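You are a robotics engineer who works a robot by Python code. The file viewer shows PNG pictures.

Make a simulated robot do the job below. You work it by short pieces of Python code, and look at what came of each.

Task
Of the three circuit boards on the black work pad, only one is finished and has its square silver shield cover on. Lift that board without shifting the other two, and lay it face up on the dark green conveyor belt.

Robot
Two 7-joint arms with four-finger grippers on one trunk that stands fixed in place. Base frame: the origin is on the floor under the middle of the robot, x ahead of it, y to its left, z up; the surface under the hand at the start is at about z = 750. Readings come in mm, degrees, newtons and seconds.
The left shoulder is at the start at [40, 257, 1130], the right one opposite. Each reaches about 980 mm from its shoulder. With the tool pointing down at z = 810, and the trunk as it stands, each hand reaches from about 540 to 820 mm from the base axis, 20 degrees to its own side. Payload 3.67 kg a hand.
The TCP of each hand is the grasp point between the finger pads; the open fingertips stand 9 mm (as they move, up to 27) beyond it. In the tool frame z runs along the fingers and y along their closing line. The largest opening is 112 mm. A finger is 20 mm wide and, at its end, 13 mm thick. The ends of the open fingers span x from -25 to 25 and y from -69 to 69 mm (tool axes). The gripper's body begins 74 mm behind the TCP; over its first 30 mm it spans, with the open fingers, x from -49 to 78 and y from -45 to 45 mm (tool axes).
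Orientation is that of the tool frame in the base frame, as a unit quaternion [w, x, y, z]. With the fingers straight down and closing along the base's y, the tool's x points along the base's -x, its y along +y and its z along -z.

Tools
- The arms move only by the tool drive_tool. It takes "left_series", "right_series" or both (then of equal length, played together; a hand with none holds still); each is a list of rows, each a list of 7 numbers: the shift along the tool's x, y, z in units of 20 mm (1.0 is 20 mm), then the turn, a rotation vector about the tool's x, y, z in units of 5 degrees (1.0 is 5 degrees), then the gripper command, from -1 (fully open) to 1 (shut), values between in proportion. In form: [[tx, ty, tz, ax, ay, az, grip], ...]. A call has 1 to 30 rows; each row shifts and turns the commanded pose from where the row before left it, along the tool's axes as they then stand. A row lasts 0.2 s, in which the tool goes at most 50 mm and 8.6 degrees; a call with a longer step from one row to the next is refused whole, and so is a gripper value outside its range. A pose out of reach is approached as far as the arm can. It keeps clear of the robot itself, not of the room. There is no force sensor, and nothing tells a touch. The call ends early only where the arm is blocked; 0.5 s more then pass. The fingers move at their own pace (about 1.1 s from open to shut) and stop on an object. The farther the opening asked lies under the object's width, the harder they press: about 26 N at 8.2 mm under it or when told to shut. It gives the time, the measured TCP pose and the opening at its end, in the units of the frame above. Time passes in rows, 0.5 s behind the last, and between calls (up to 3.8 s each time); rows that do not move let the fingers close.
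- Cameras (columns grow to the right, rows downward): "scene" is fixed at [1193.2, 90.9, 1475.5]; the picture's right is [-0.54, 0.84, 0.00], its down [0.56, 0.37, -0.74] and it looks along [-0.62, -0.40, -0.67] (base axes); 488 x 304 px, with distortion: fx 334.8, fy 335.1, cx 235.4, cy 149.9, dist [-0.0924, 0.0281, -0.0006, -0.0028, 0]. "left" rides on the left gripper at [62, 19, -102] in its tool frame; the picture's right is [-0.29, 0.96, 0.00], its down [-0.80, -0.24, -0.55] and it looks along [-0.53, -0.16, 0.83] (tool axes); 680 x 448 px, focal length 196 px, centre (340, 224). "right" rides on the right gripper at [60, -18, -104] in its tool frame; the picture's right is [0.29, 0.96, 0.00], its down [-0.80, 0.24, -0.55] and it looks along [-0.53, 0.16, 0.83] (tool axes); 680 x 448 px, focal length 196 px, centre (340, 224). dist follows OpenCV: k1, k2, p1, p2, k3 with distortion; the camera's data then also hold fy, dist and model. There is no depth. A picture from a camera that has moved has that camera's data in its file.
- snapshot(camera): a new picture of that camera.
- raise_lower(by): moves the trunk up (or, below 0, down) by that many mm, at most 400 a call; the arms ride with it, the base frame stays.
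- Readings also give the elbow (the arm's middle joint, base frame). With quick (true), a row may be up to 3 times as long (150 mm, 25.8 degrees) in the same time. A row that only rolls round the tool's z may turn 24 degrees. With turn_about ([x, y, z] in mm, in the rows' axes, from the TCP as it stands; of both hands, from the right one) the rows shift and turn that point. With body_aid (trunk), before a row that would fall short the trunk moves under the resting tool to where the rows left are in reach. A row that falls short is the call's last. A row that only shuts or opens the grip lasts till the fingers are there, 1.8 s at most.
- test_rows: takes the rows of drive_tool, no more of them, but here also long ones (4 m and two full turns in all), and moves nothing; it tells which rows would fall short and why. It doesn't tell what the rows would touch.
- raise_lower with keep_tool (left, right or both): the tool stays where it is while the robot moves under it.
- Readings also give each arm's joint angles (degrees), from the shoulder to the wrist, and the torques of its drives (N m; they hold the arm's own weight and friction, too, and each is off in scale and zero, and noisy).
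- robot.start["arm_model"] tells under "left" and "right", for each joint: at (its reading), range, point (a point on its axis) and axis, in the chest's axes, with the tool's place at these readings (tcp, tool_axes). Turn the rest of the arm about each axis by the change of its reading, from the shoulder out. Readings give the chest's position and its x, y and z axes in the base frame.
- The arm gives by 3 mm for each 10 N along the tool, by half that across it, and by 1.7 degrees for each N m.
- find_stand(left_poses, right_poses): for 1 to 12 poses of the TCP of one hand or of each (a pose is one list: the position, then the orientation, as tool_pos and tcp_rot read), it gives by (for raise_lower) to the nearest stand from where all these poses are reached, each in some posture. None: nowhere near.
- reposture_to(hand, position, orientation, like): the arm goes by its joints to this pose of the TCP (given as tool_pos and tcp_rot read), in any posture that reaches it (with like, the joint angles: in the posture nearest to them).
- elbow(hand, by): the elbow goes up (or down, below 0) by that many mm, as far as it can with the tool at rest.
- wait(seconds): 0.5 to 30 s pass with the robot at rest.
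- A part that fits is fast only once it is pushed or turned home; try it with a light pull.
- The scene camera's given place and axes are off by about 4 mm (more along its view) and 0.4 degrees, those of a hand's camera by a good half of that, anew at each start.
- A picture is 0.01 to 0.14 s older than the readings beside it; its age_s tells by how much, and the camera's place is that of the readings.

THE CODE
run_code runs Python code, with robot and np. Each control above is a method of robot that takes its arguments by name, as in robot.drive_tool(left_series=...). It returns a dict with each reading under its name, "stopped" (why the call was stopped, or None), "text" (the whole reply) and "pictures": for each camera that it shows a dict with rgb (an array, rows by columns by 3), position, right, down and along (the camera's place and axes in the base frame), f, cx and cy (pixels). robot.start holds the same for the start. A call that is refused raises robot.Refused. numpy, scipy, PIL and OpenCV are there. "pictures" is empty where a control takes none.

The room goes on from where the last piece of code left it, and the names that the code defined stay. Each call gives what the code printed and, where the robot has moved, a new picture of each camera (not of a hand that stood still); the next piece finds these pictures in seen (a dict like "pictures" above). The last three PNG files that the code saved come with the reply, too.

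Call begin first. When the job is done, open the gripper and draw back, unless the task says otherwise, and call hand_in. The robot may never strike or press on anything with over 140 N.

Request:
begin()

```text
The code runs in /workdir/runs/start0.
clock: 0.0
left_tool_pos: [502.3, -76.9, 1043.4]
left_tcp_rot: [-0.001, 0.0, 1.0, 0.001]
left_grip_width: 112.2
left_joint angles: [89.9, 10.6, -71.1, 89.3, -90.5, 108.7, -101.4]
left_joint torques: [35.73, -1.59, 18.5, -2.33, -0.19, -0.09, -0.09]
left_elbow: [391.8, 292.1, 1139.5]
right_tool_pos: [440.4, -548.8, 1054.2]
right_tcp_rot: [-0.002, 0.001, 1.0, 0.001]
right_grip_width: 112.0
right_joint angles: [17.8, 106.6, -8.4, 104.6, 107.8, -95.3, 11.6]
right_joint torques: [8.0, 22.05, 15.39, -4.55, -0.07, 0.03, 0.02]
right_elbow: [42.7, -594.3, 1232.3]
trunk travel left (down, up): [-250.0, 264.0]
chest position: [4.7, -3.4, 1129.6]
chest axes: [[1.0, 0.0002, -0.004], [-0.0002, 1.0, 0.0024], [0.004, -0.0024, 1.0]]
at 0 s; pictures: scene, right, left
```

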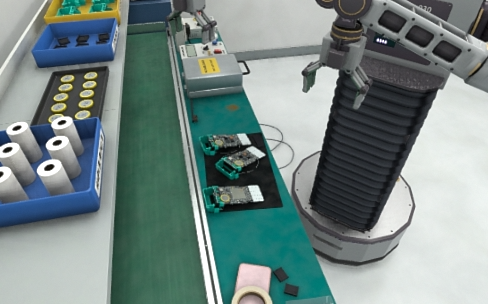

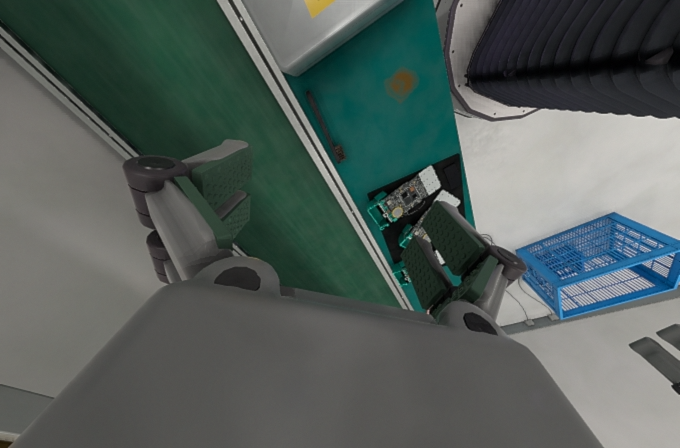

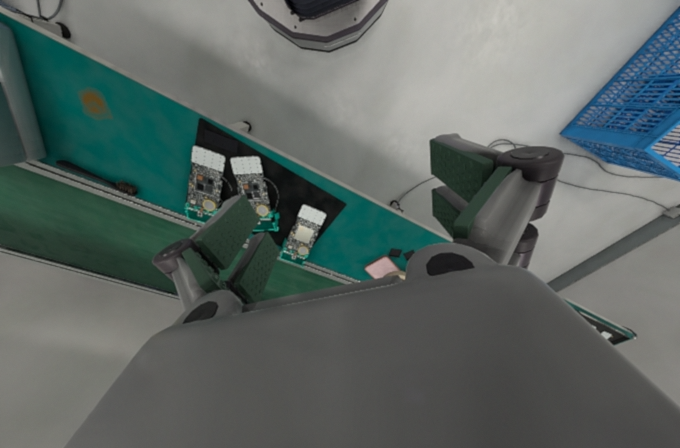

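```python
from PIL import Image
import cv2
print(robot.start.keys())
P=robot.start['pictures']
for k,v in P.items():
    print(k,{a:(b if a!='rgb' else b.shape) for a,b in v.items()})
def crop(p,box,s,name):
    im=Image.fromarray(p['rgb']).crop(box)
    im=im.resize((int(im.width*s),int(im.height*s)),Image.BICUBIC); im.save(name)
crop(P['scene'],(170,110,310,240),7,'a.png')
crop(P['left'],(160,110,360,290),5,'b.png')
print(robot.start['arm_model'])
```

```text
dict_keys(['stopped', 'text', 'clock', 'left_tool_pos', 'left_tcp_rot', 'left_grip_width', 'left_joint angles', 'left_joint torques', 'left_elbow', 'right_tool_pos', 'right_tcp_rot', 'right_grip_width', 'right_joint angles', 'right_joint torques', 'right_elbow', 'trunk travel left (down, up)', 'chest position', 'chest axes', 'pictures', 'arm_model'])
scene {'position': array([1193.2,   90.9, 1475.5]), 'right': array([-0.5448,  0.8385,  0.    ]), 'down': array([ 0.565 ,  0.3671, -0.7389]), 'along': array([-0.6196, -0.4026, -0.6738]), 'f': 334.8, 'cx': 235.4, 'cy': 149.9, 'fy': 335.1, 'dist': array([-0.0924,  0.0281, -0.0006, -0.0028,  0.    ]), 'model': 'radial', 'age_s': 0.114, 'rgb': (304, 488, 3)}
right {'position': array([ 380.5, -565.4, 1156.8]), 'right': array([-0.2894,  0.9572,  0.0021]), 'down': array([0.7963, 0.2395, 0.5554]), 'along': array([ 0.5312,  0.1624, -0.8315]), 'f': 196.3, 'cx': 340.0, 'cy': 224.0, 'age_s': 0.116, 'rgb': (448, 680, 3)}
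left {'position': array([ 439.3,  -58.5, 1145.2]), 'right': array([0.287 , 0.9579, 0.0017]), 'down': array([ 0.7983, -0.2402,  0.5522]), 'along': array([ 0.5294, -0.1571, -0.8337]), 'f': 196.3, 'cx': 340.0, 'cy': 224.0, 'age_s': 0.086, 'rgb': (448, 680, 3)}
{'left': {'at': [89.86, 10.59, -71.12, 89.34, -90.54, 108.74, -101.38], 'range': [[-66.0, 170.0], [-23.0, 147.0], [-147.0, 147.0], [2.0, 144.0], [-164.0, 164.0], [-115.0, 115.0], [-172.0, 172.0]], 'point': [[35.5, 183.8, 0.6], [35.5, 259.3, 0.4], [139.1, 278.7, 0.6], [386.6, 293.8, 11.4], [441.9, 181.6, 53.0], [492.1, -70.3, 141.6], [492.5, -70.5, 86.6]], 'axis': [[0.0, -1.0, 0.0024], [-0.0016, 0.0024, 1.0], [-0.983, -0.1838, -0.0011], [0.061, -0.3203, -0.9453], [-0.1848, 0.9271, -0.3261], [0.9803, 0.1976, 0.0062], [-0.0071, 0.0037, 1.0]], 'slides': [False, False, False, False, False, False, False], 'tcp': [493.7, -71.1, -79.9], 'tool_axes': [[-1.0, -0.0003, -0.0071], [-0.0003, 1.0, -0.0037], [0.0071, -0.0037, -1.0]]}, 'right': {'at': [17.79, 106.6, -8.38, 104.58, 107.8, -95.33, 11.63], 'range': [[-66.0, 170.0], [-23.0, 147.0], [-147.0, 147.0], [2.0, 144.0], [-164.0, 164.0], [-115.0, 115.0], [-172.0, 172.0]], 'point': [[35.5, -178.3, 1.5], [35.5, -253.8, 1.7], [26.1, -354.8, 30.6], [36.2, -591.7, 103.6], [166.1, -596.3, 126.2], [430.8, -541.7, 153.1], [431.2, -541.9, 98.1]], 'axis': [[0.0, -1.0, 0.0024], [-0.951, -0.0007, -0.3093], [-0.0884, -0.9576, 0.2741], [-0.1547, 0.285, 0.946], [0.9746, 0.2011, 0.0988], [0.2016, -0.9794, 0.0049], [0.0068, -0.0035, -1.0]], 'slides': [False, False, False, False, False, False, False], 'tcp': [432.4, -542.5, -68.4], 'tool_axes': [[-1.0, -0.0001, -0.0068], [-0.0001, 1.0, -0.0035], [0.0068, -0.0035, -1.0]]}}
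at 0 s; pictures: a.png, b.png
```

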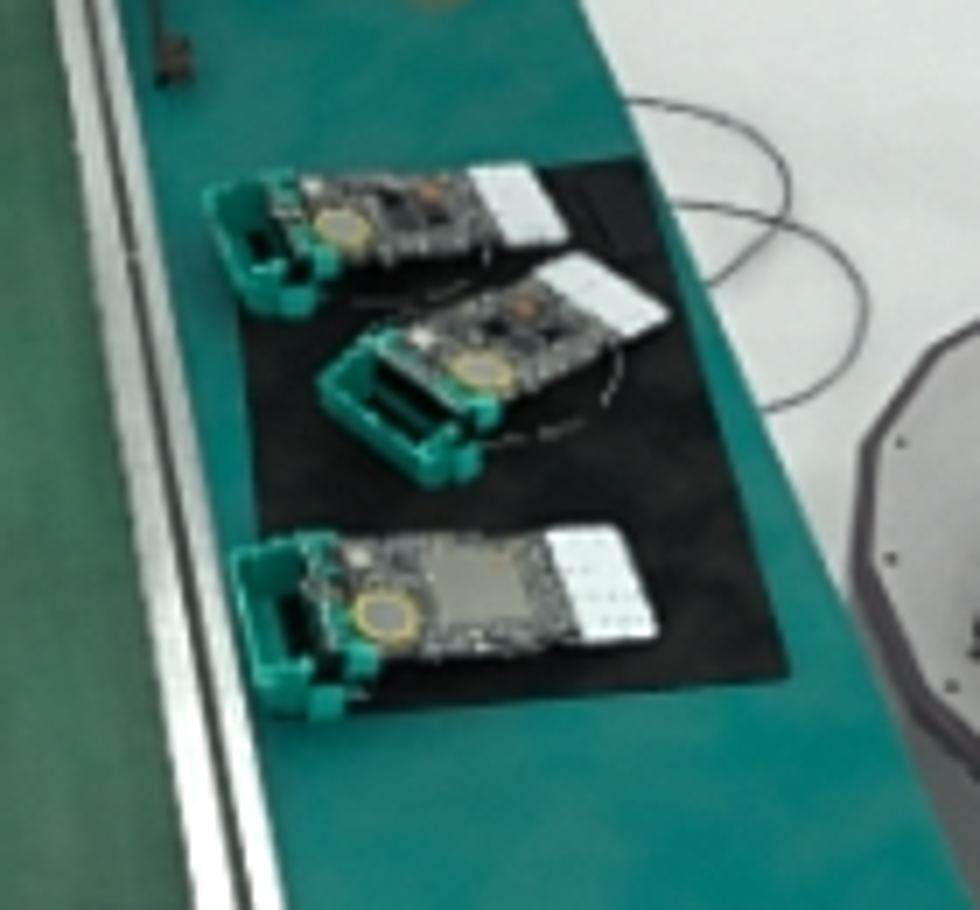

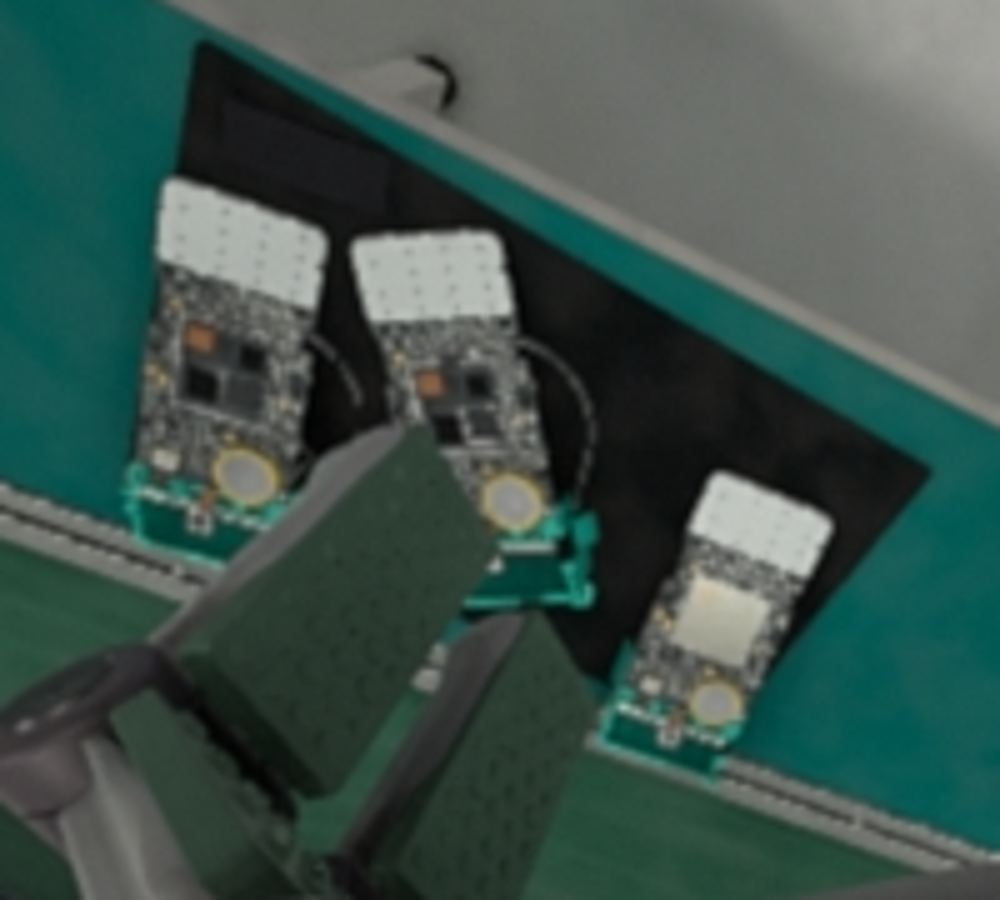

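```python
from scipy.spatial.transform import Rotation as Rot
def proj(p,X):
    X=np.asarray(X,float); d=X-p['position']
    z=d@p['along']; x=d@p['right']/z; y=d@p['down']/z
    if 'dist' in p and p['dist'] is not None:
        k1,k2,p1,p2,k3=p['dist']; r2=x*x+y*y; g=1+k1*r2+k2*r2**2+k3*r2**3
        x,y=x*g+2*p1*x*y+p2*(r2+2*x*x), y*g+p1*(r2+2*y*y)+2*p2*x*y
    u=p['cx']+p['f']*x; v=p['cy']+p.get('fy',p['f'])*y
    u=np.where(z>0,u,-1e4)
    return np.stack([u,v],-1)
def ray(p,u,v):
    if 'dist' in p and p['dist'] is not None:
        K=np.array([[p['f'],0,p['cx']],[0,p.get('fy',p['f']),p['cy']],[0,0,1]])
        x,y=cv2.undistortPoints(np.array([[[u,v]]],float),K,np.array(p['dist']))[0,0]
    else: x=(u-p['cx'])/p['f']; y=(v-p['cy'])/p['f']
    d=p['along']+x*p['right']+y*p['down']; return d/np.linalg.norm(d)
def hit(p,u,v,z):
    d=ray(p,u,v); return p['position']+d*(z-p['position'][2])/d[2]
def tri(obs):
    A=np.zeros((3,3));b=np.zeros(3)
    for p,u,v in obs:
        d=ray(p,u,v);M=np.eye(3)-np.outer(d,d);A+=M;b+=M@p['position']
    X=np.linalg.solve(A,b)
    return X,[np.round(proj(p,X)-[u,v],1) for p,u,v in obs]
from PIL import ImageDraw
def ortho(p,z,x0,x1,y0,y1,s,name=None,grid=50):
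    # picture up=+x, left=+y
    xs=x1-np.arange(int((x1-x0)*s))/s; ys=y1-np.arange(int((y1-y0)*s))/s
    X=np.stack(np.broadcast_arrays(xs[:,None],ys[None,:],z),-1).astype(float)
    uv=proj(p,X).astype(np.float32)
    im=Image.fromarray(cv2.remap(p['rgb'],uv[...,0],uv[...,1],cv2.INTER_CUBIC))
    if grid:
        d=ImageDraw.Draw(im,'RGBA')
        for x in range(int(np.ceil(x0/grid))*grid,int(x1),grid):
            r=(x1-x)*s; d.line([(0,r),(im.width,r)],fill=(255,255,0,70)); d.text((2,r),str(x),fill=(255,0,0))
        for y in range(int(np.ceil(y0/grid))*grid,int(y1),grid):
            c=(y1-y)*s; d.line([(c,0),(c,im.height)],fill=(255,255,0,70)); d.text((c+2,2),str(y),fill=(255,0,0))
    if name: im.save(name)
    return im
ortho(P['scene'],750,200,1100,-700,300,1,'a.png',100)
ortho(P['left'],750,200,1100,-700,300,1,'b.png',100)
ortho(P['right'],750,200,1100,-700,300,1,'c.png',100)
```

```text
at 0 s; pictures: a.png, b.png, c.png
```

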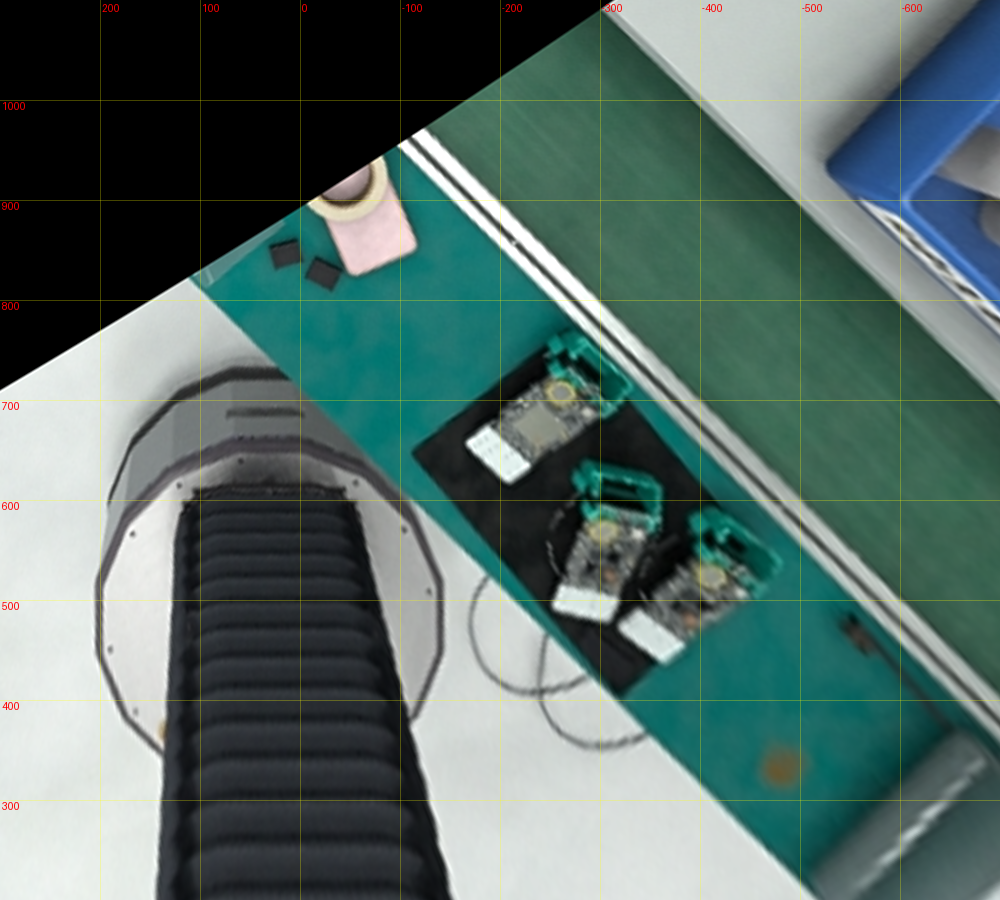

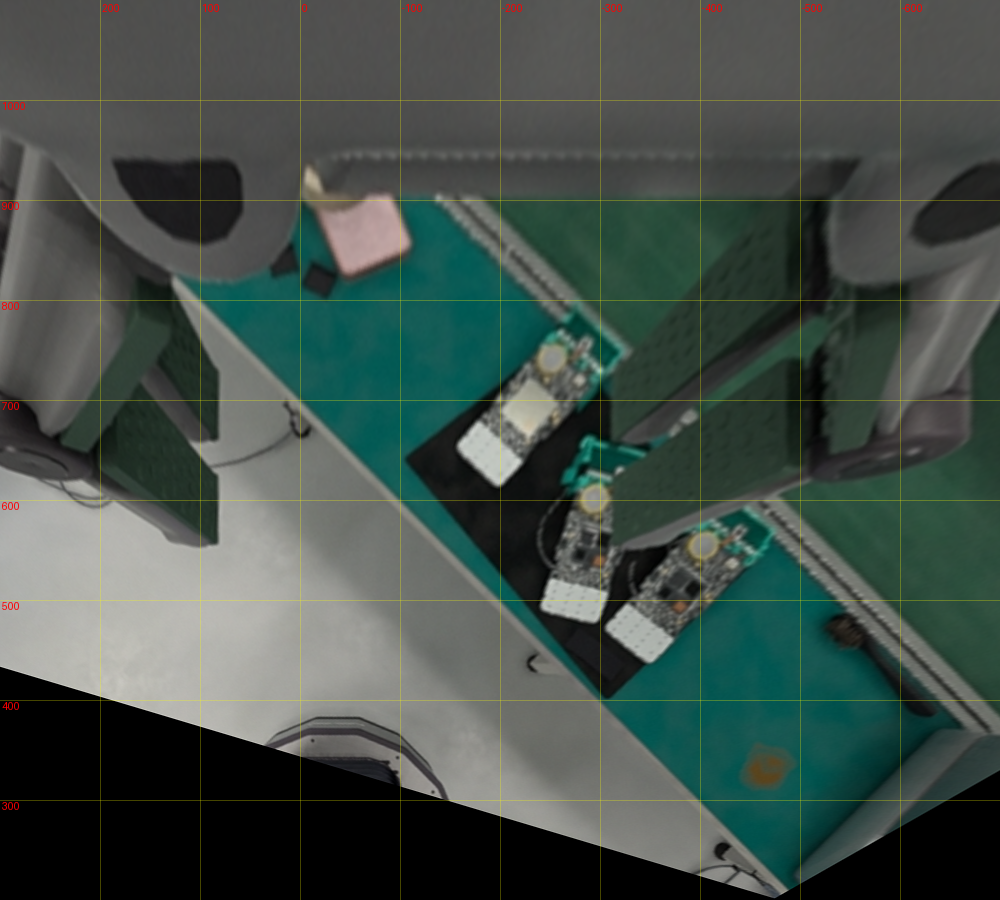

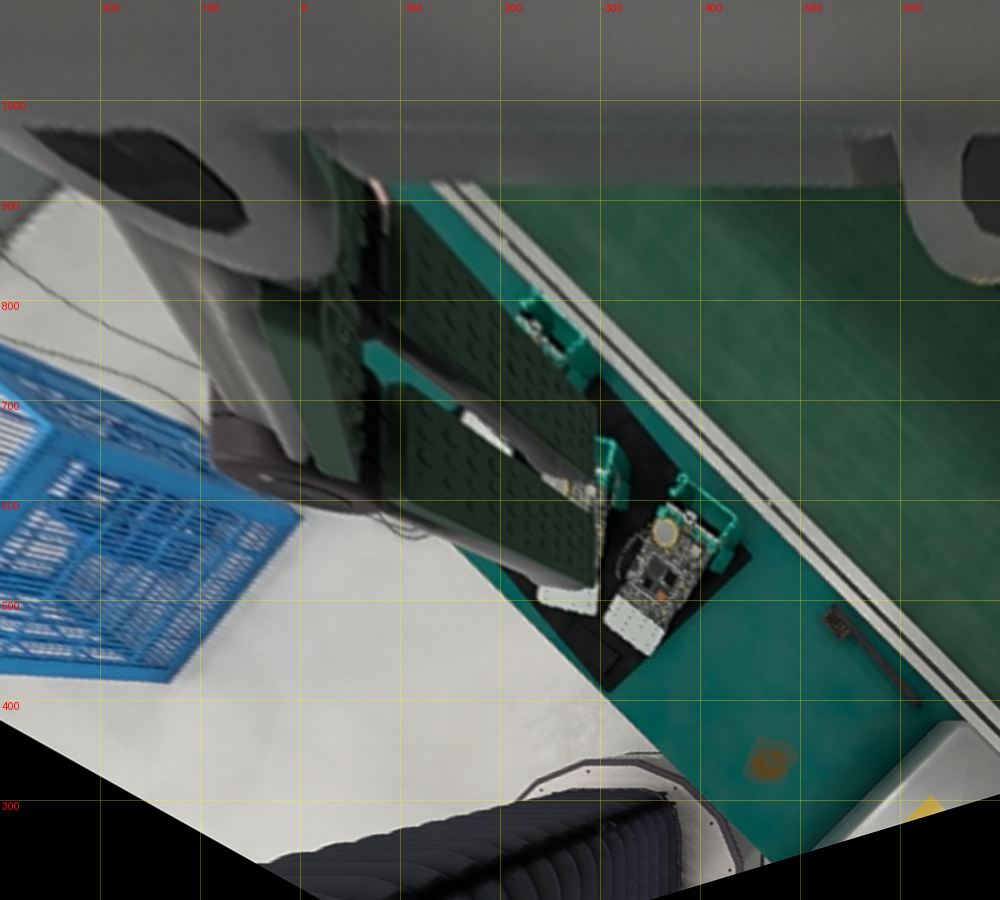

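```python
def q2R(q): return Rot.from_quat([q[1],q[2],q[3],q[0]]).as_matrix()
def R2q(R):
    q=Rot.from_matrix(R).as_quat(); return [q[3],q[0],q[1],q[2]]
def Rdown(yaw,pitch=0,roll=0):
    R0=np.array([[-1,0,0],[0,1,0],[0,0,-1.]])
    return Rot.from_euler('z',yaw,degrees=True).as_matrix()@R0@Rot.from_euler('y',pitch,degrees=True).as_matrix()@Rot.from_euler('x',roll,degrees=True).as_matrix()
last=dict(robot.start)
G={'left':-1,'right':-1}
def pose(h): return np.array(last[h+'_tool_pos'],float), q2R(last[h+'_tcp_rot'])
def mkrows(p0,R0,p1,R1,g,step=30,astep=6,n=None):
    rv=Rot.from_matrix(R0.T@R1).as_rotvec()
    if n is None: n=max(1,int(np.ceil(max(np.linalg.norm(p1-p0)/step,np.degrees(np.linalg.norm(rv))/astep))))
    rows=[];R=R0
    for i in range(n):
        t=R.T@((p1-p0)/n)
        rows.append(list(t/20)+list(np.degrees(rv/n)/5)+[g]); R=R@Rot.from_rotvec(rv/n).as_matrix()
    return [[float(a) for a in r] for r in rows]
def show(r,h=None):
    for hh in ([h] if h else ['left','right']):
        R=q2R(r[hh+'_tcp_rot'])
        print(hh,r[hh+'_tool_pos'],'yaw %.1f'%np.degrees(np.arctan2(-R[1,0],-R[0,0])),'z',np.round(R[:,2],3),'w',r[hh+'_grip_width'],'J',r[hh+'_joint angles'],'elb',r[hh+'_elbow'])
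    print('stopped',r['stopped'],'clock',r['clock'])
def go(h,p,R,g=None,step=30,astep=6,test=False,**kw):
    global last
    if g is None: g=G[h]
    p0,R0=pose(h); rows=mkrows(p0,R0,np.array(p,float),R,g,step,astep)
    if test:
        r=robot.test_rows(**{h+'_series':rows}); print(r['text']); return r
    G[h]=g
    for i in range(0,len(rows),30):
        r=robot.drive_tool(**{h+'_series':rows[i:i+30]},**kw); last=r
        if r['stopped']: break
    show(r,h); return r
go('left',[500,120,1043],Rdown(0),test=True)
go('right',[650,-220,930],Rdown(-38),test=True)
def PQ(p,R): return [float(a) for a in list(p)+R2q(R)]
print(robot.find_stand(right_poses=[PQ([700,-240,770],Rdown(-38)),PQ([700,-240,900],Rdown(-38)),PQ([740,-480,760],Rdown(-45)),PQ([740,-480,900],Rdown(-45))])['text'])
```

```text
every row is in reach
every row is in reach
by: None
at 0 s; pictures: scene
```

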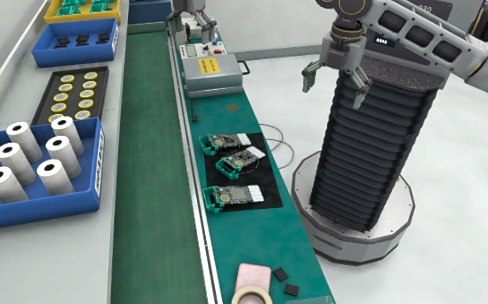

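```python
for p,yw in [([700,-240,770],-38),([700,-240,900],-38),([740,-480,760],-45),([740,-480,860],-45),([680,-520,760],-45),([680,-520,860],-45),([600,-600,760],-45),([600,-600,860],-45),([520,-680,760],-45),([520,-680,860],-45)]:
    print(p,robot.find_stand(right_poses=[PQ(p,Rdown(yw))])['text'])
r=go('left',[500,120,1043],Rdown(0))
r=go('right',[660,-215,930],Rdown(-38))
```

```text
[700, -240, 770] by: -100.0
[700, -240, 900] by: 0.0
[740, -480, 760] by: None
[740, -480, 860] by: None
[680, -520, 760] by: -100.0
[680, -520, 860] by: 0.0
[600, -600, 760] by: -100.0
[600, -600, 860] by: 0.0
[520, -680, 760] by: -100.0
[520, -680, 860] by: 0.0
left [500.1, 121.3, 1044.3] yaw 0.0 z [ 0.002 -0.002 -1.   ] w 112.2 J [96.8, 42.3, -78.0, 108.3, -80.0, 103.8, -112.3] elb [317.4, 471.9, 1165.9]
stopped None clock 2.6
right [660.4, -211.6, 930.8] yaw -37.9 z [ 0.003  0.003 -1.   ] w 112.0 J [-65.4, 146.3, 57.3, 80.3, 113.6, -76.0, 75.7] elb [324.5, -428.7, 1238.7]
stopped None clock 6.7
at 7 s; pictures: scene, right, left
```

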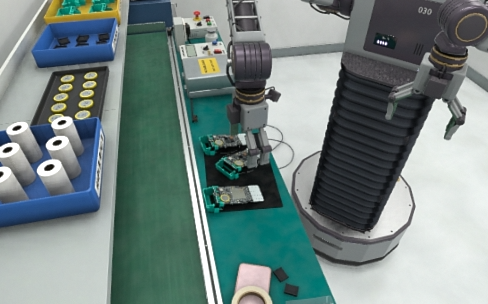

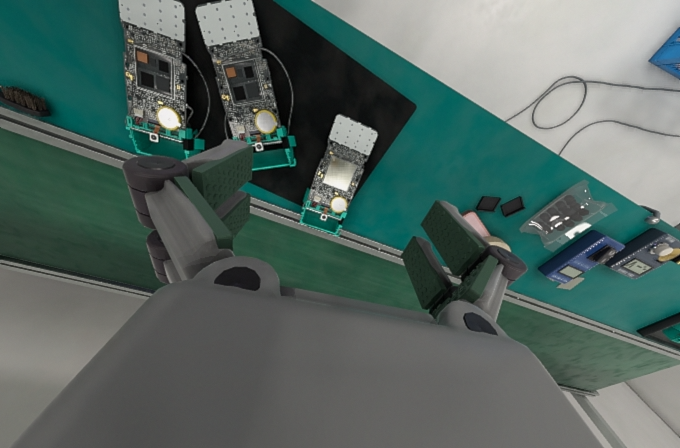

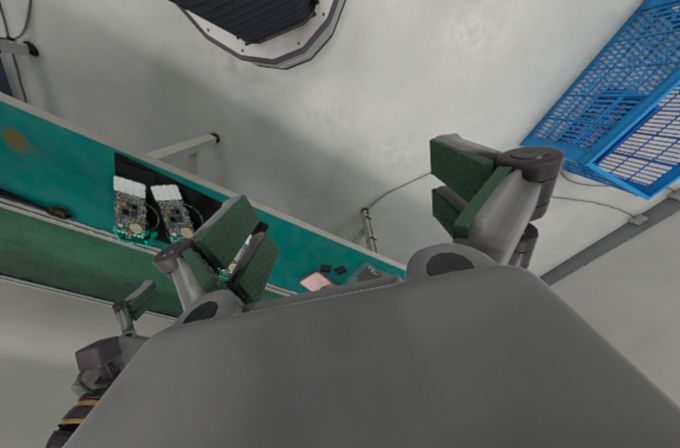

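```python
S1=dict(seen)
crop(S1['right'],(280,100,400,250),7,'a.png')
ortho(S1['right'],760,560,860,-400,-100,3,'b.png',20)
ortho(S1['scene'],760,560,860,-400,-100,3,'c.png',20)
print({k:v for k,v in S1['right'].items() if k!='rgb'}); print(last['text'])
```

```text
{'position': array([ 601.1, -189.2, 1034.7]), 'right': array([0.361 , 0.9326, 0.0053]), 'down': array([ 0.7742, -0.3029,  0.5557]), 'along': array([ 0.5198, -0.1965, -0.8314]), 'f': 196.3, 'cx': 340.0, 'cy': 224.0, 'age_s': 0.097}
clock: 6.7
left_tool_pos: [498.7, 123.2, 1043.7]
left_tcp_rot: [0.001, 0.0, 1.0, -0.001]
left_grip_width: 112.2
left_joint angles: [96.9, 42.4, -78.0, 108.5, -79.9, 103.8, -112.1]
left_joint torques: [32.29, -2.32, 18.57, -4.03, -0.2, -0.08, -0.07]
left_elbow: [317.4, 471.9, 1165.9]
right_tool_pos: [660.4, -211.6, 930.8]
right_tcp_rot: [0.001, 0.325, 0.946, 0.002]
right_grip_width: 112.0
right_joint angles: [-65.4, 146.3, 57.3, 80.3, 113.6, -76.0, 75.7]
right_joint torques: [19.51, 3.19, 13.51, -6.37, 0.04, -0.06, -0.02]
right_elbow: [324.5, -428.7, 1238.7]
right joints allow a turn about the tool's z of: [90.0, -240.0]
trunk travel left (down, up): [-246.0, 268.0]
chest position: [6.2, -0.1, 1124.6]
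chest axes: [[1.0, 0.0, -0.0051], [0.0, 1.0, 0.0001], [0.0051, -0.0001, 1.0]]
at 7 s; pictures: a.png, b.png, c.png
```

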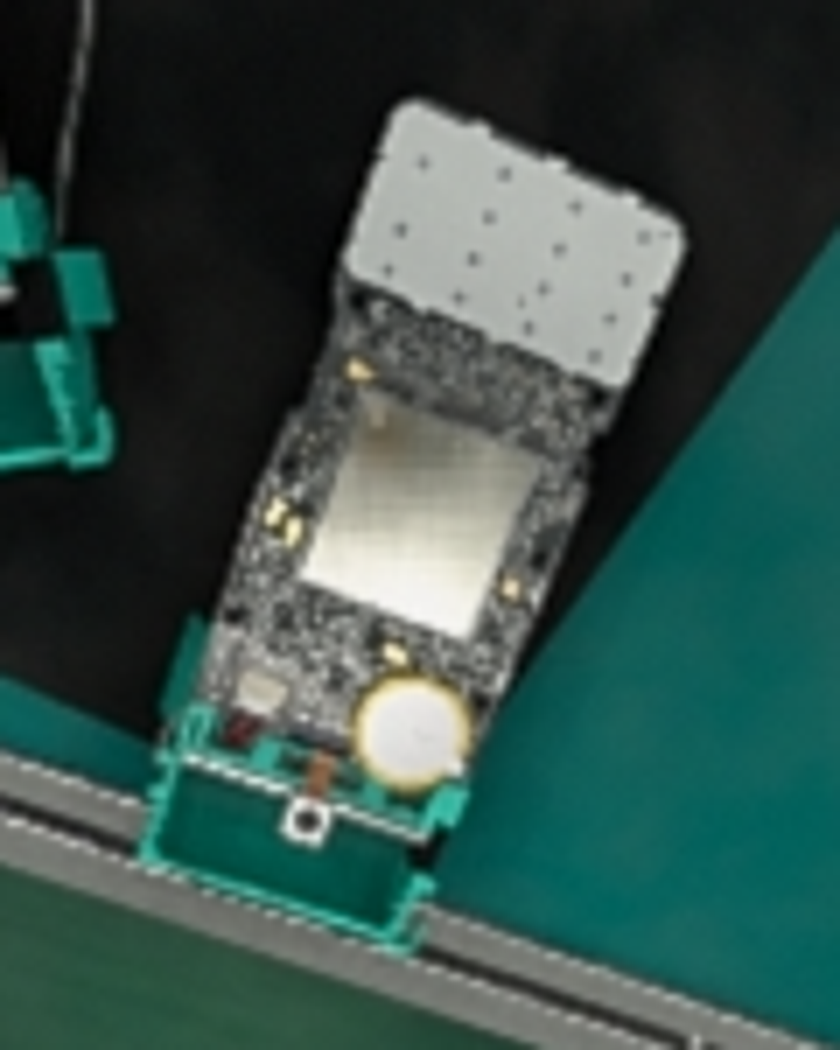

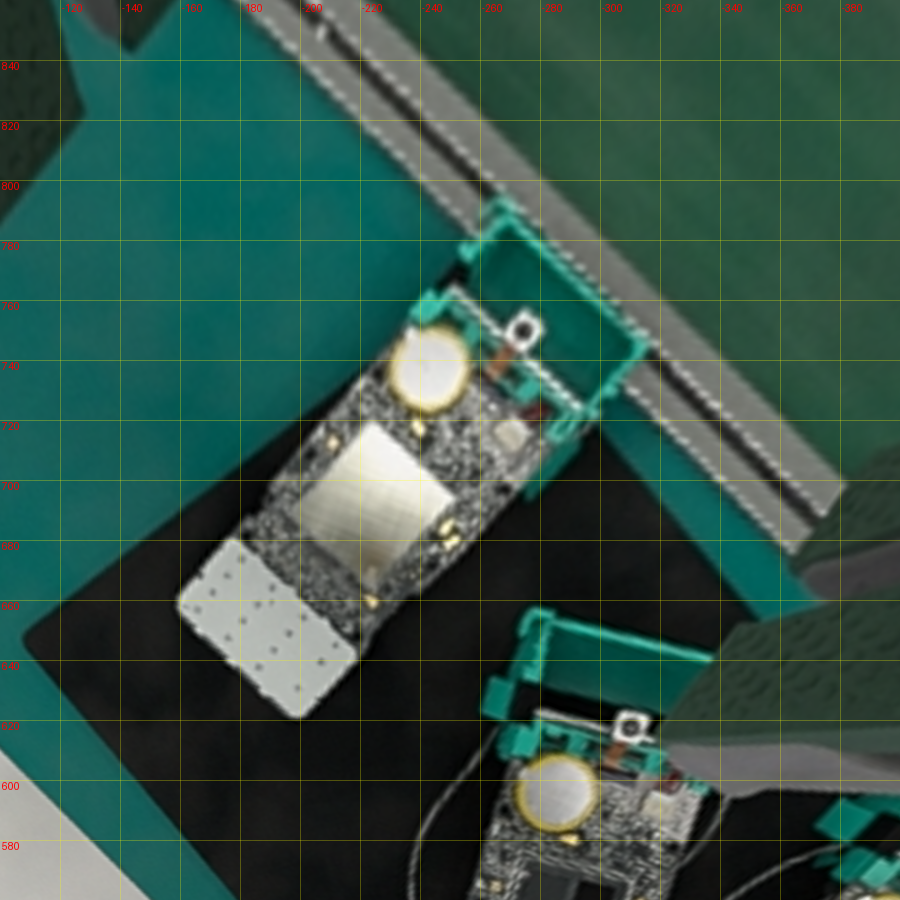

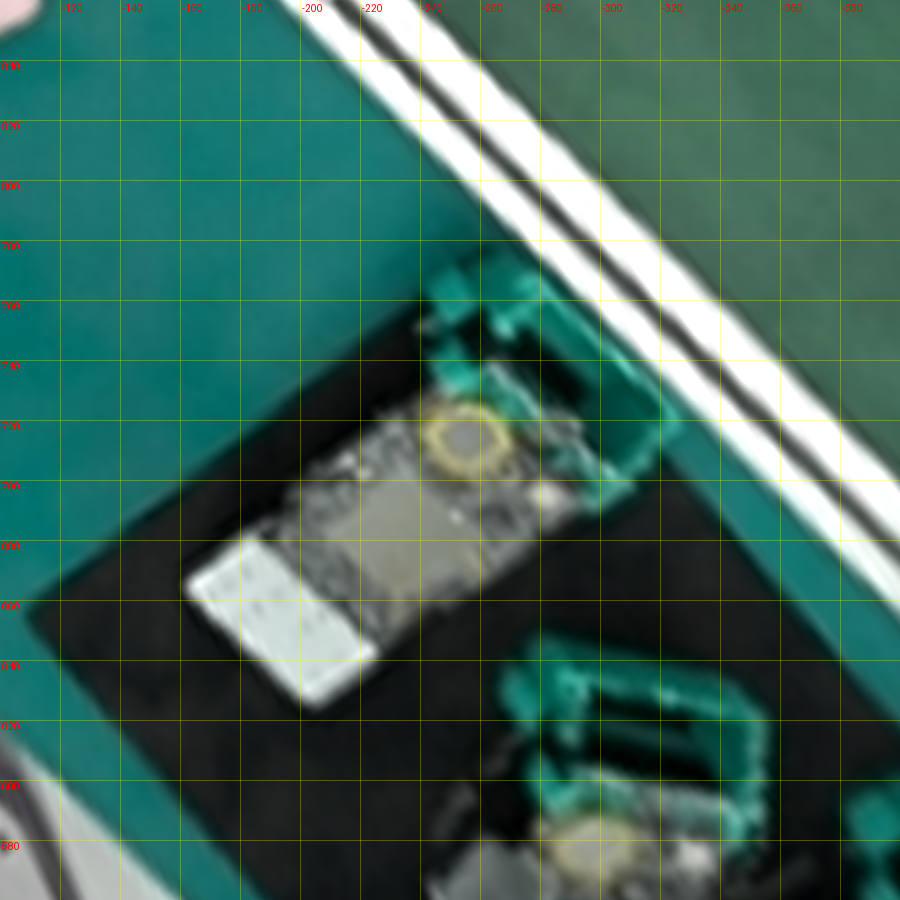

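```python
def tri2(obs):
    return tri([(p,*proj(p,X)) for p,X in obs])
def o(c,r,z=760): return [860-r/3,-100-c/3,z]
feat={'coin':((429,368),(466,438)),'w_L':((176,602),(183,585)),'w_R':((298,720),(312,708)),'w_L2':((233,538),(250,535)),'w_R2':((358,656),(378,654)),
'g_L':((503,200),(535,275)),'g_R':((648,345),(683,425)),'padcorner':((22,638),(25,612)),'conn':((511,434),(548,495)),'coin2':((557,792),(595,848))}
for k,(a,b) in feat.items():
    X,e=tri2([(S1['right'],o(*a)),(S1['scene'],o(*b))]); print(k,np.round(X,1),e)
```

```text
coin [ 728.  -241.9  781.1] [array([-1.6,  1.3]), array([1. , 0.5])]
w_L [ 661.2 -160.3  756.2] [array([-1.3,  1.4]), array([0.8, 0.1])]
w_R [ 621.3 -202.1  757.9] [array([-1.7,  1.9]), array([1. , 0.2])]
w_L2 [ 681.5 -180.3  761.1] [array([-1.6,  1.5]), array([1. , 0.2])]
w_R2 [ 642.3 -222.2  761.3] [array([-1.8,  1.8]), array([1.1, 0.3])]
g_L [ 780.4 -264.8  780.1] [array([-1.4,  1.1]), array([0.9, 0.6])]
g_R [ 734.3 -309.8  782.8] [array([-2.1,  1.5]), array([1.1, 0.9])]
padcorner [ 649.7 -107.9  753.9] [array([-1.8,  2. ]), array([ 1. , -0.1])]
conn [ 708.6 -268.5  779.2] [array([-2.1,  1.6]), array([1.2, 0.7])]
coin2 [ 597.2 -281.7  782.8] [array([-2.6,  2.1]), array([1.2, 0.6])]
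at 7 s; pictures: none, as the robot has not moved
```

```python
AM=robot.start['arm_model']
def fk(h,q,chest=None):
    m=AM[h]; R=np.eye(3); t=np.zeros(3); pts=[]
    for i in range(7):
        a=np.array(m['axis'][i]); a=a/np.linalg.norm(a); p=np.array(m['point'][i])
        pts.append(R@p+t)
        Ri=Rot.from_rotvec(a*np.radians(q[i]-m['at'][i])).as_matrix()
        t=R@(p-Ri@p)+t; R=R@Ri
    tcp=R@np.array(m['tcp'])+t; TR=R@np.array(m['tool_axes']).T
    cp=np.array(last['chest position']) if chest is None else np.array(chest); CA=np.array(last['chest axes']).T
    return cp+CA@tcp, CA@TR, [cp+CA@p for p in pts]
print(fk('right',last['right_joint angles'])[:2], pose('right'))
from scipy.optimize import least_squares
def ik(h,p,R,q0,chest=None,wm=0.02):
    rg=np.array(AM[h]['range']); mid=rg.mean(1); half=(rg[:,1]-rg[:,0])/2
    def f(q):
        a,B,_=fk(h,q,chest)
        return np.r_[a-p, 300*Rot.from_matrix(B.T@R).as_rotvec(), wm*10*((q-mid)/half)**3]
    s=least_squares(f,np.clip(q0,rg[:,0]+1,rg[:,1]-1),bounds=(rg[:,0],rg[:,1]))
    return s.x, np.linalg.norm(s.fun[:6])
rng=np.random.default_rng(0)
rg=np.array(AM['right']['range'])
for p,yw,cz in [([700,-230,765],-43,1030),([640,-560,760],-45,1030)]:
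    sols=[]
    for i in range(25):
        q,e=ik('right',np.array(p,float),Rdown(yw),rng.uniform(rg[:,0],rg[:,1]),chest=[6,0,cz],wm=0.2)
        if e<1 and not any(np.abs(q-s).max()<8 for s in sols): sols.append(q); print(p,np.round(q),round(e,2),np.round(fk('right',q,[6,0,cz])[2][3]))
```

```text
(array([ 657.4074399 , -209.15827754,  935.04673927]), array([[-7.90133722e-01,  6.12929552e-01,  6.51889791e-03],
       [ 6.12968110e-01,  7.90137688e-01,  7.89169200e-04],
       [-4.66730468e-03,  4.61978104e-03, -1.00002070e+00]])) (array([ 660.4, -211.6,  930.8]), array([[-7.88863281e-01,  6.14560450e-01,  3.19025812e-03],
       [ 6.14568446e-01,  7.88857284e-01,  3.13228977e-03],
       [-5.91676944e-04,  4.43158036e-03, -9.99990005e-01]]))
[700, -230, 765] [ 87.  34. -92.  68.  89. -86.  77.] 0.01 [ 350. -424. 1016.]
[700, -230, 765] [  91.   34.  -98.   68.  -86.   83. -103.] 0.0 [ 351. -423. 1032.]
[700, -230, 765] [  53.  -18.   22.   68.  149.  114. -151.] 0.02 [ 330. -158.  851.]
[640, -560, 760] [  86.   61.  -91.   63.  -89.   85. -133.] 0.01 [ 241. -545. 1018.]
[640, -560, 760] [-62. 130.  31.  63. 125. -67.  42.] 0.04 [ 266. -512. 1118.]
[640, -560, 760] [ 90.  -6.  98.  63. -94. -83. -12.] 0.01 [ 394. -247. 1028.]
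[640, -560, 760] [ 82.  61. -85.  63.  87. -87.  47.] 0.01 [ 240. -544. 1007.]
[640, -560, 760] [ 93.  -6. 102.  63.  82.  81. 169.] 0.02 [ 394. -249. 1041.]
at 7 s; pictures: none, as the robot has not moved
```

```python
r=go('right',[520,-480,1054],Rdown(-38))
p,R=pose('right')
q,e=ik('right',p,R,np.array([95,60,-85,95,89,-90,60.]),wm=0.2); print(np.round(q),e,fk('right',q)[2][3])
q0=np.array(last['right_joint angles'])
for s in np.linspace(0,1,6):
    a,B,pts=fk('right',q0+(q-q0)*s); print(np.round(a),np.round(B[:,2],2),np.round(pts[3]))
```

```text
right [516.9, -479.7, 1055.5] yaw -37.8 z [ 0.005 -0.004 -1.   ] w 112.0 J [-36.0, 106.7, 47.9, 98.1, 104.5, -98.0, 58.2] elb [130.7, -585.9, 1212.9]
stopped None clock 9.9
[ 111.   77.  -93.   98.   97. -106.   59.] 0.01352503423998011 [ 147.44700328 -590.66195757 1165.06920514]
[ 514. -479. 1060.] [ 0.01 -0.01 -1.  ] [ 132. -586. 1215.]
[ 475. -549. 1061.] [ 0.02  0.01 -1.  ] [  81. -599. 1200.]
[ 457. -569. 1037.] [ 0.03  0.09 -1.  ] [  62. -607. 1162.]
[ 469. -547. 1016.] [ 0.02  0.15 -0.99] [  79. -607. 1131.]
[ 496. -506. 1021.] [ 0.    0.13 -0.99] [ 117. -601. 1130.]
[ 517. -480. 1055.] [ 0.01 -0.   -1.  ] [ 147. -591. 1165.]
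at 10 s; pictures: scene, right
```

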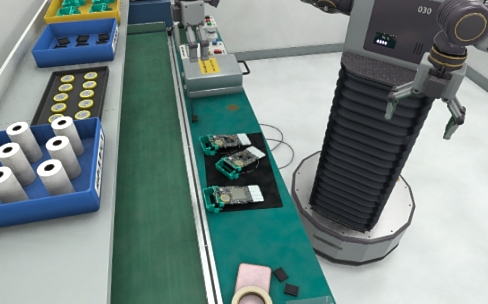

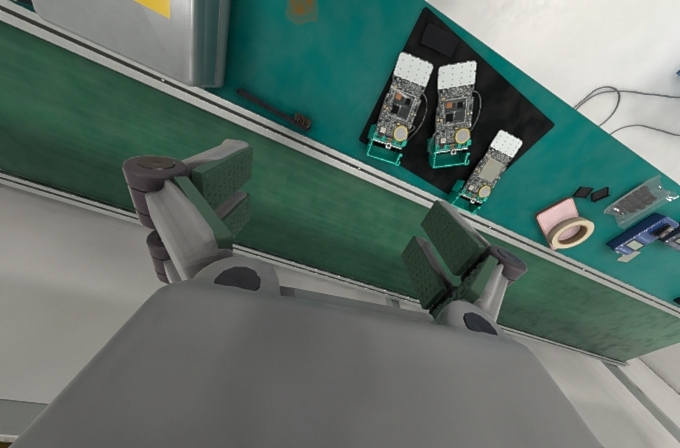

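```python
S2=dict(seen)
r=robot.reposture_to(hand='right',position=[float(a) for a in p],orientation=[float(a) for a in R2q(R)],like=[float(a) for a in q]); last=r; show(r,'right')
r=go('right',[640,-330,960],Rdown(-43))
S3={'right':robot.snapshot(camera='right')['pictures']['right']}
r=robot.raise_lower(by=-80,keep_tool='right'); last=r; show(r); print(r['chest position'])
```

```text
right [515.9, -480.3, 1055.2] yaw -37.9 z [ 0.  0. -1.] w 112.0 J [104.6, 77.2, -86.8, 98.3, 95.8, -106.4, 60.0] elb [147.3, -594.4, 1162.2]
stopped None clock 19.9
right [640.7, -329.9, 960.0] yaw -42.9 z [ 0.  0. -1.] w 112.0 J [96.0, 51.8, -91.0, 83.7, 93.0, -94.0, 75.0] elb [282.6, -511.3, 1157.5]
stopped None clock 22.1
left [499.8, 122.4, 965.0] yaw 0.0 z [ 0.002 -0.002 -1.   ] w 112.2 J [95.3, 42.3, -77.2, 108.9, -81.1, 103.8, -112.0] elb [320.9, 468.2, 1088.0]
right [641.2, -330.4, 960.4] yaw -42.9 z [ 0.002 -0.001 -1.   ] w 112.0 J [101.8, 50.0, -88.7, 80.6, 95.6, -101.1, 74.2] elb [286.1, -502.8, 1107.2]
stopped None clock 24.0
[5.9, 0.2, 1051.7]
at 24 s; pictures: scene, right, left
```

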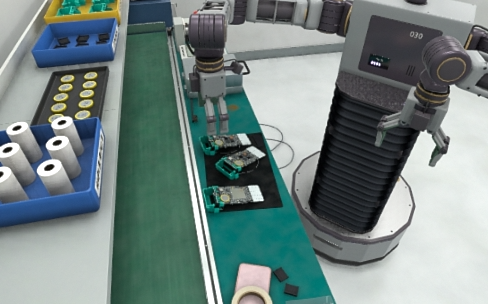

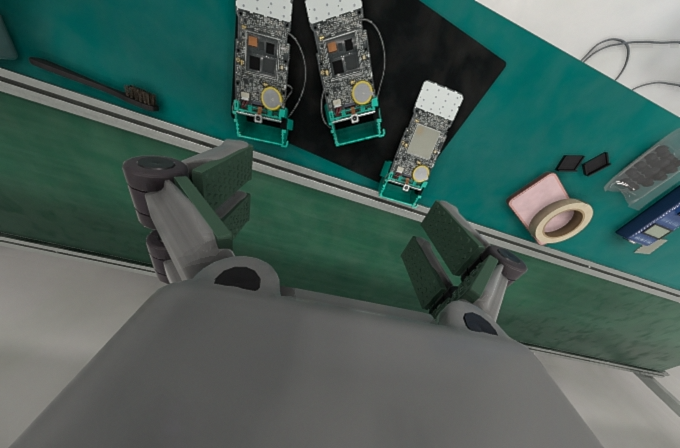

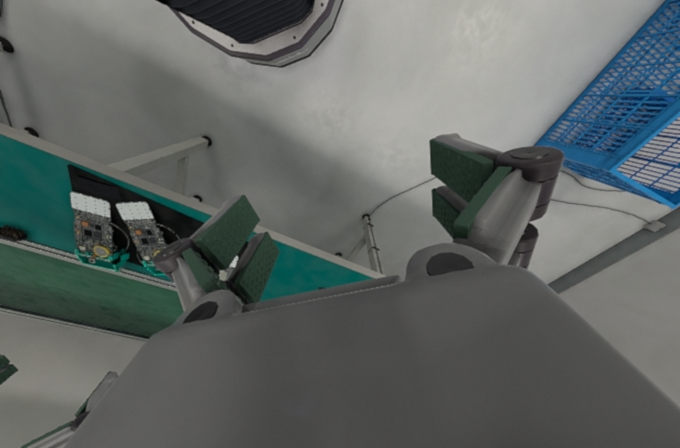

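```python
S4=dict(seen)
V={}
for k,(pp,yw) in {'a':([740,-150,880],-43),'b':([730,-270,870],-43),'c':([690,-220,850],-43)}.items():
    t=go('right',pp,Rdown(yw),test=True)
    if 'every row' not in t['text']: continue
    r=go('right',pp,Rdown(yw))
    robot.wait(seconds=0.5)
    s=robot.snapshot(camera='right'); V[k]=s['pictures']['right']; Image.fromarray(V[k]['rgb']).resize((1360,896),Image.BICUBIC).save(k+'.png')
```

```text
every row is in reach
right [740.4, -152.3, 879.6] yaw -42.9 z [-0.001 -0.002 -1.   ] w 112.0 J [93.8, 19.0, -89.2, 51.6, 91.3, -93.6, 75.6] elb [382.7, -337.5, 1077.9]
stopped None clock 26.8
every row is in reach
right [728.4, -267.2, 870.2] yaw -42.9 z [ 0.  0. -1.] w 112.0 J [94.0, 32.4, -91.0, 59.1, 92.2, -92.5, 69.6] elb [352.9, -419.4, 1078.9]
stopped None clock 28.7
every row is in reach
right [691.3, -222.0, 848.1] yaw -42.9 z [ 0.003 -0.003 -1.   ] w 112.0 J [92.2, 35.2, -90.5, 72.0, 91.0, -91.0, 79.7] elb [346.0, -435.2, 1065.1]
stopped None clock 30.1
at 31 s; pictures: scene, right, a.png, b.png, c.png
```

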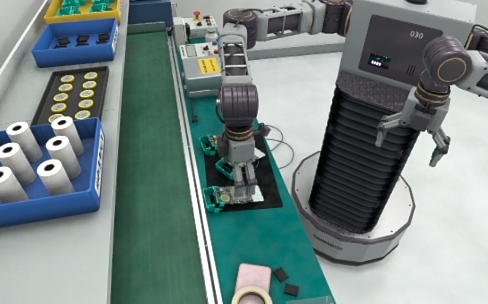

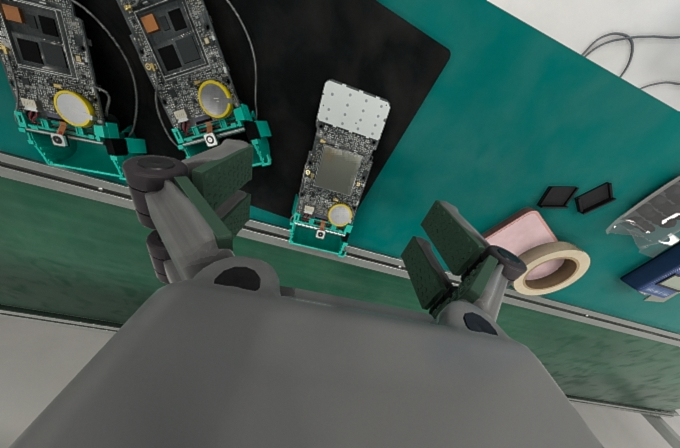

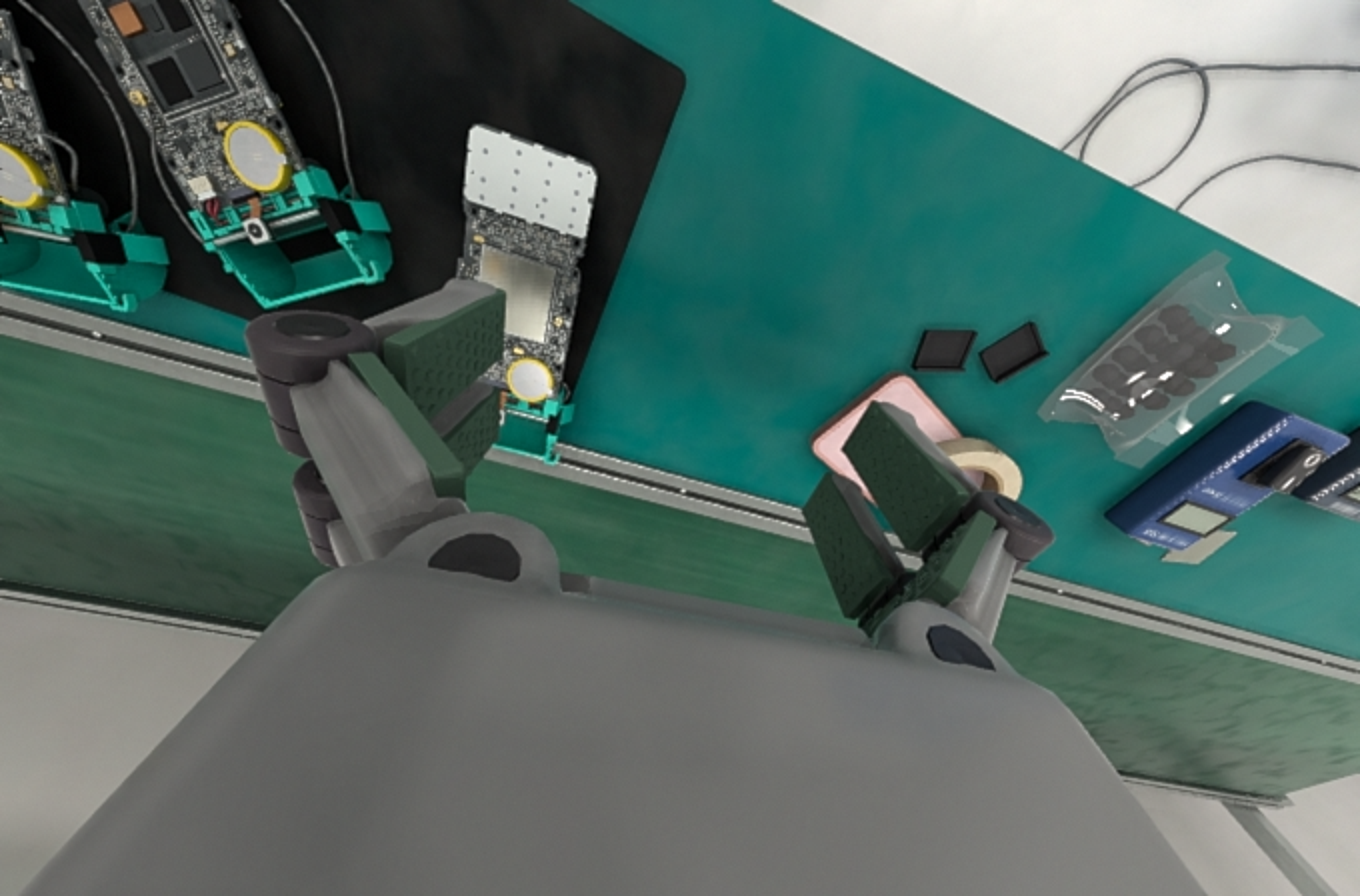

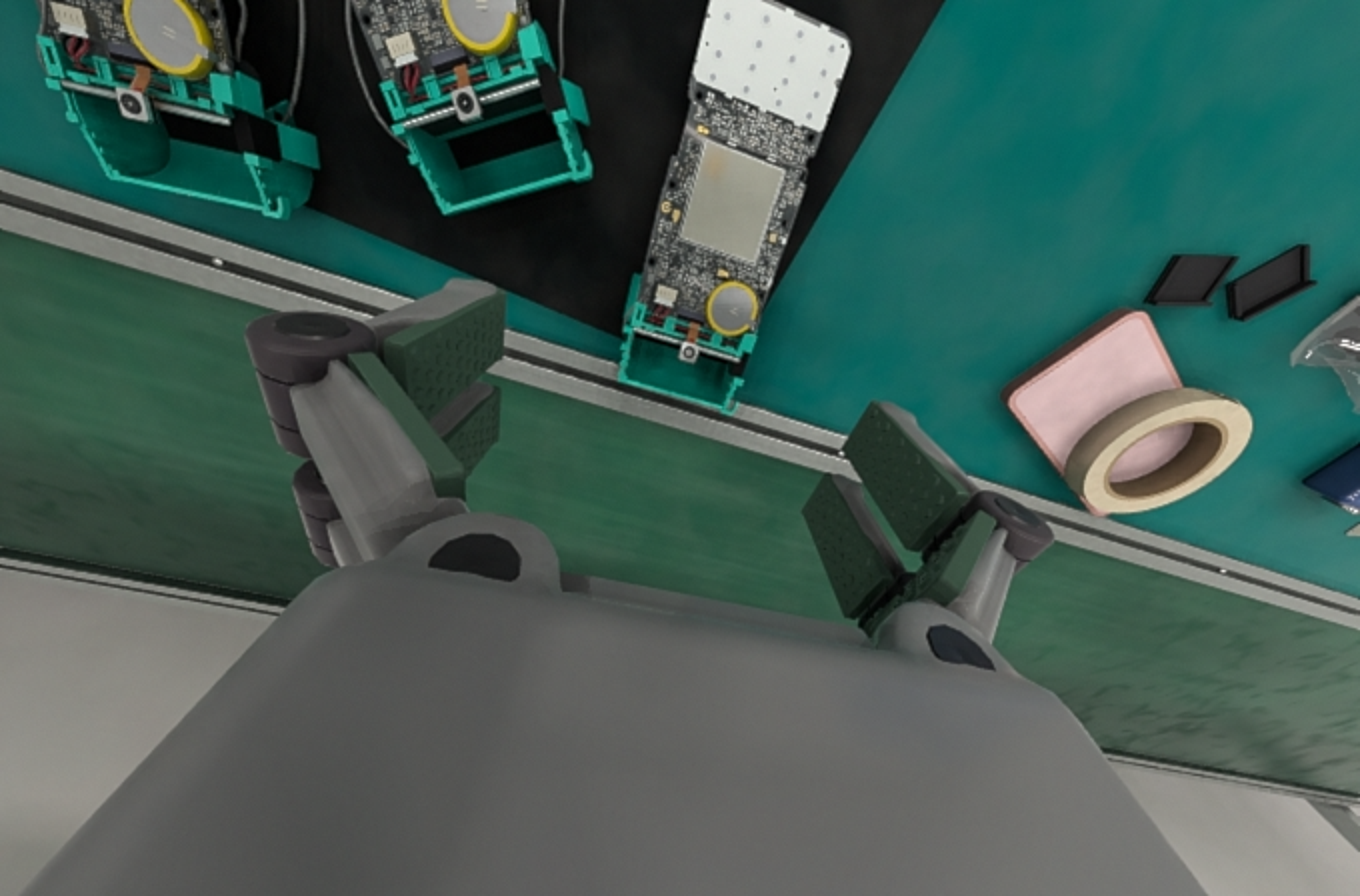

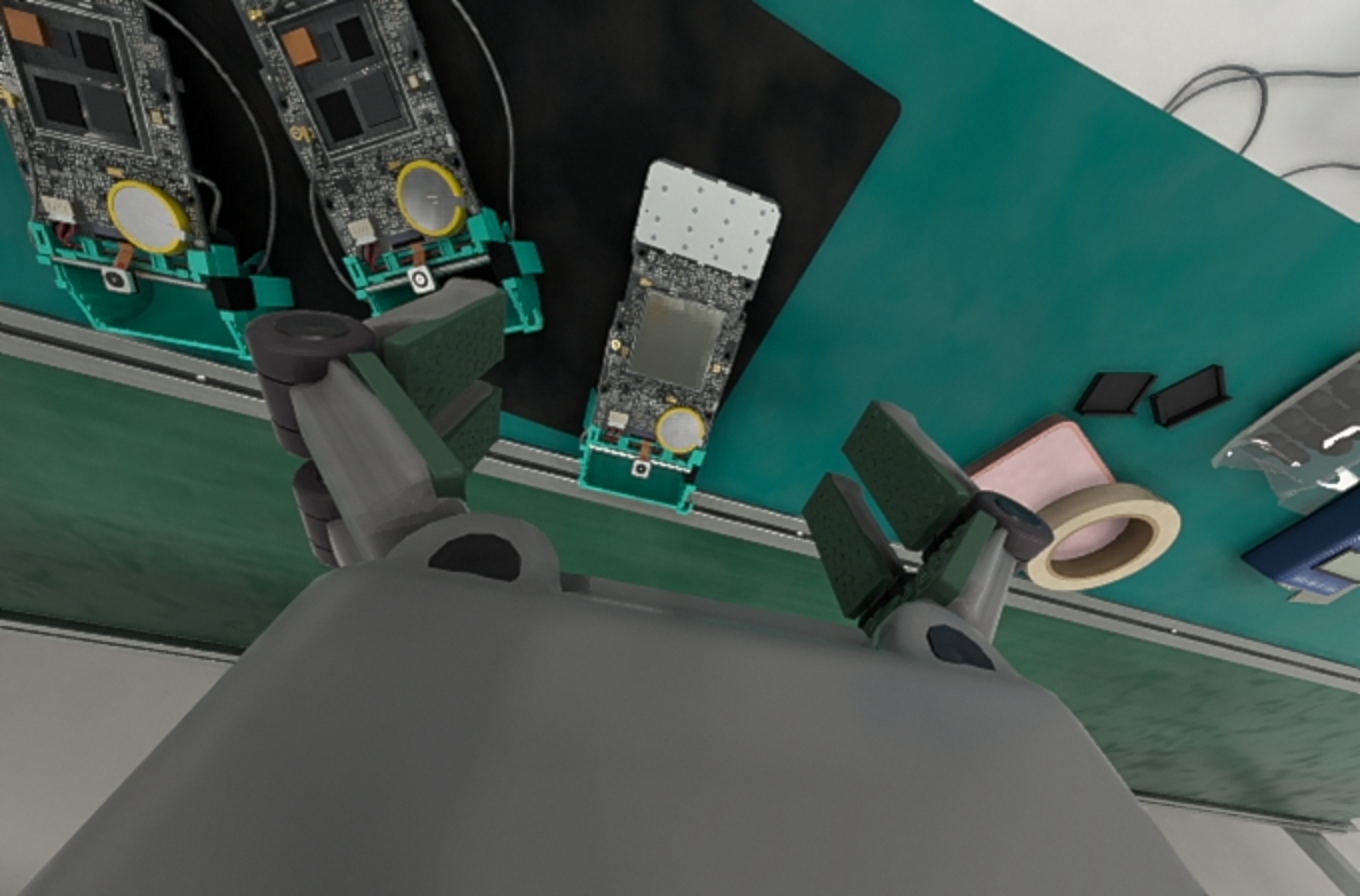

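```python
crop(V['a'],(200,50,320,245),5,'a.png')
crop(V['b'],(300,0,440,215),5,'b.png')
crop(V['c'],(280,70,400,265),5,'c.png')
```

```text
at 31 s; pictures: a.png, b.png, c.png
```

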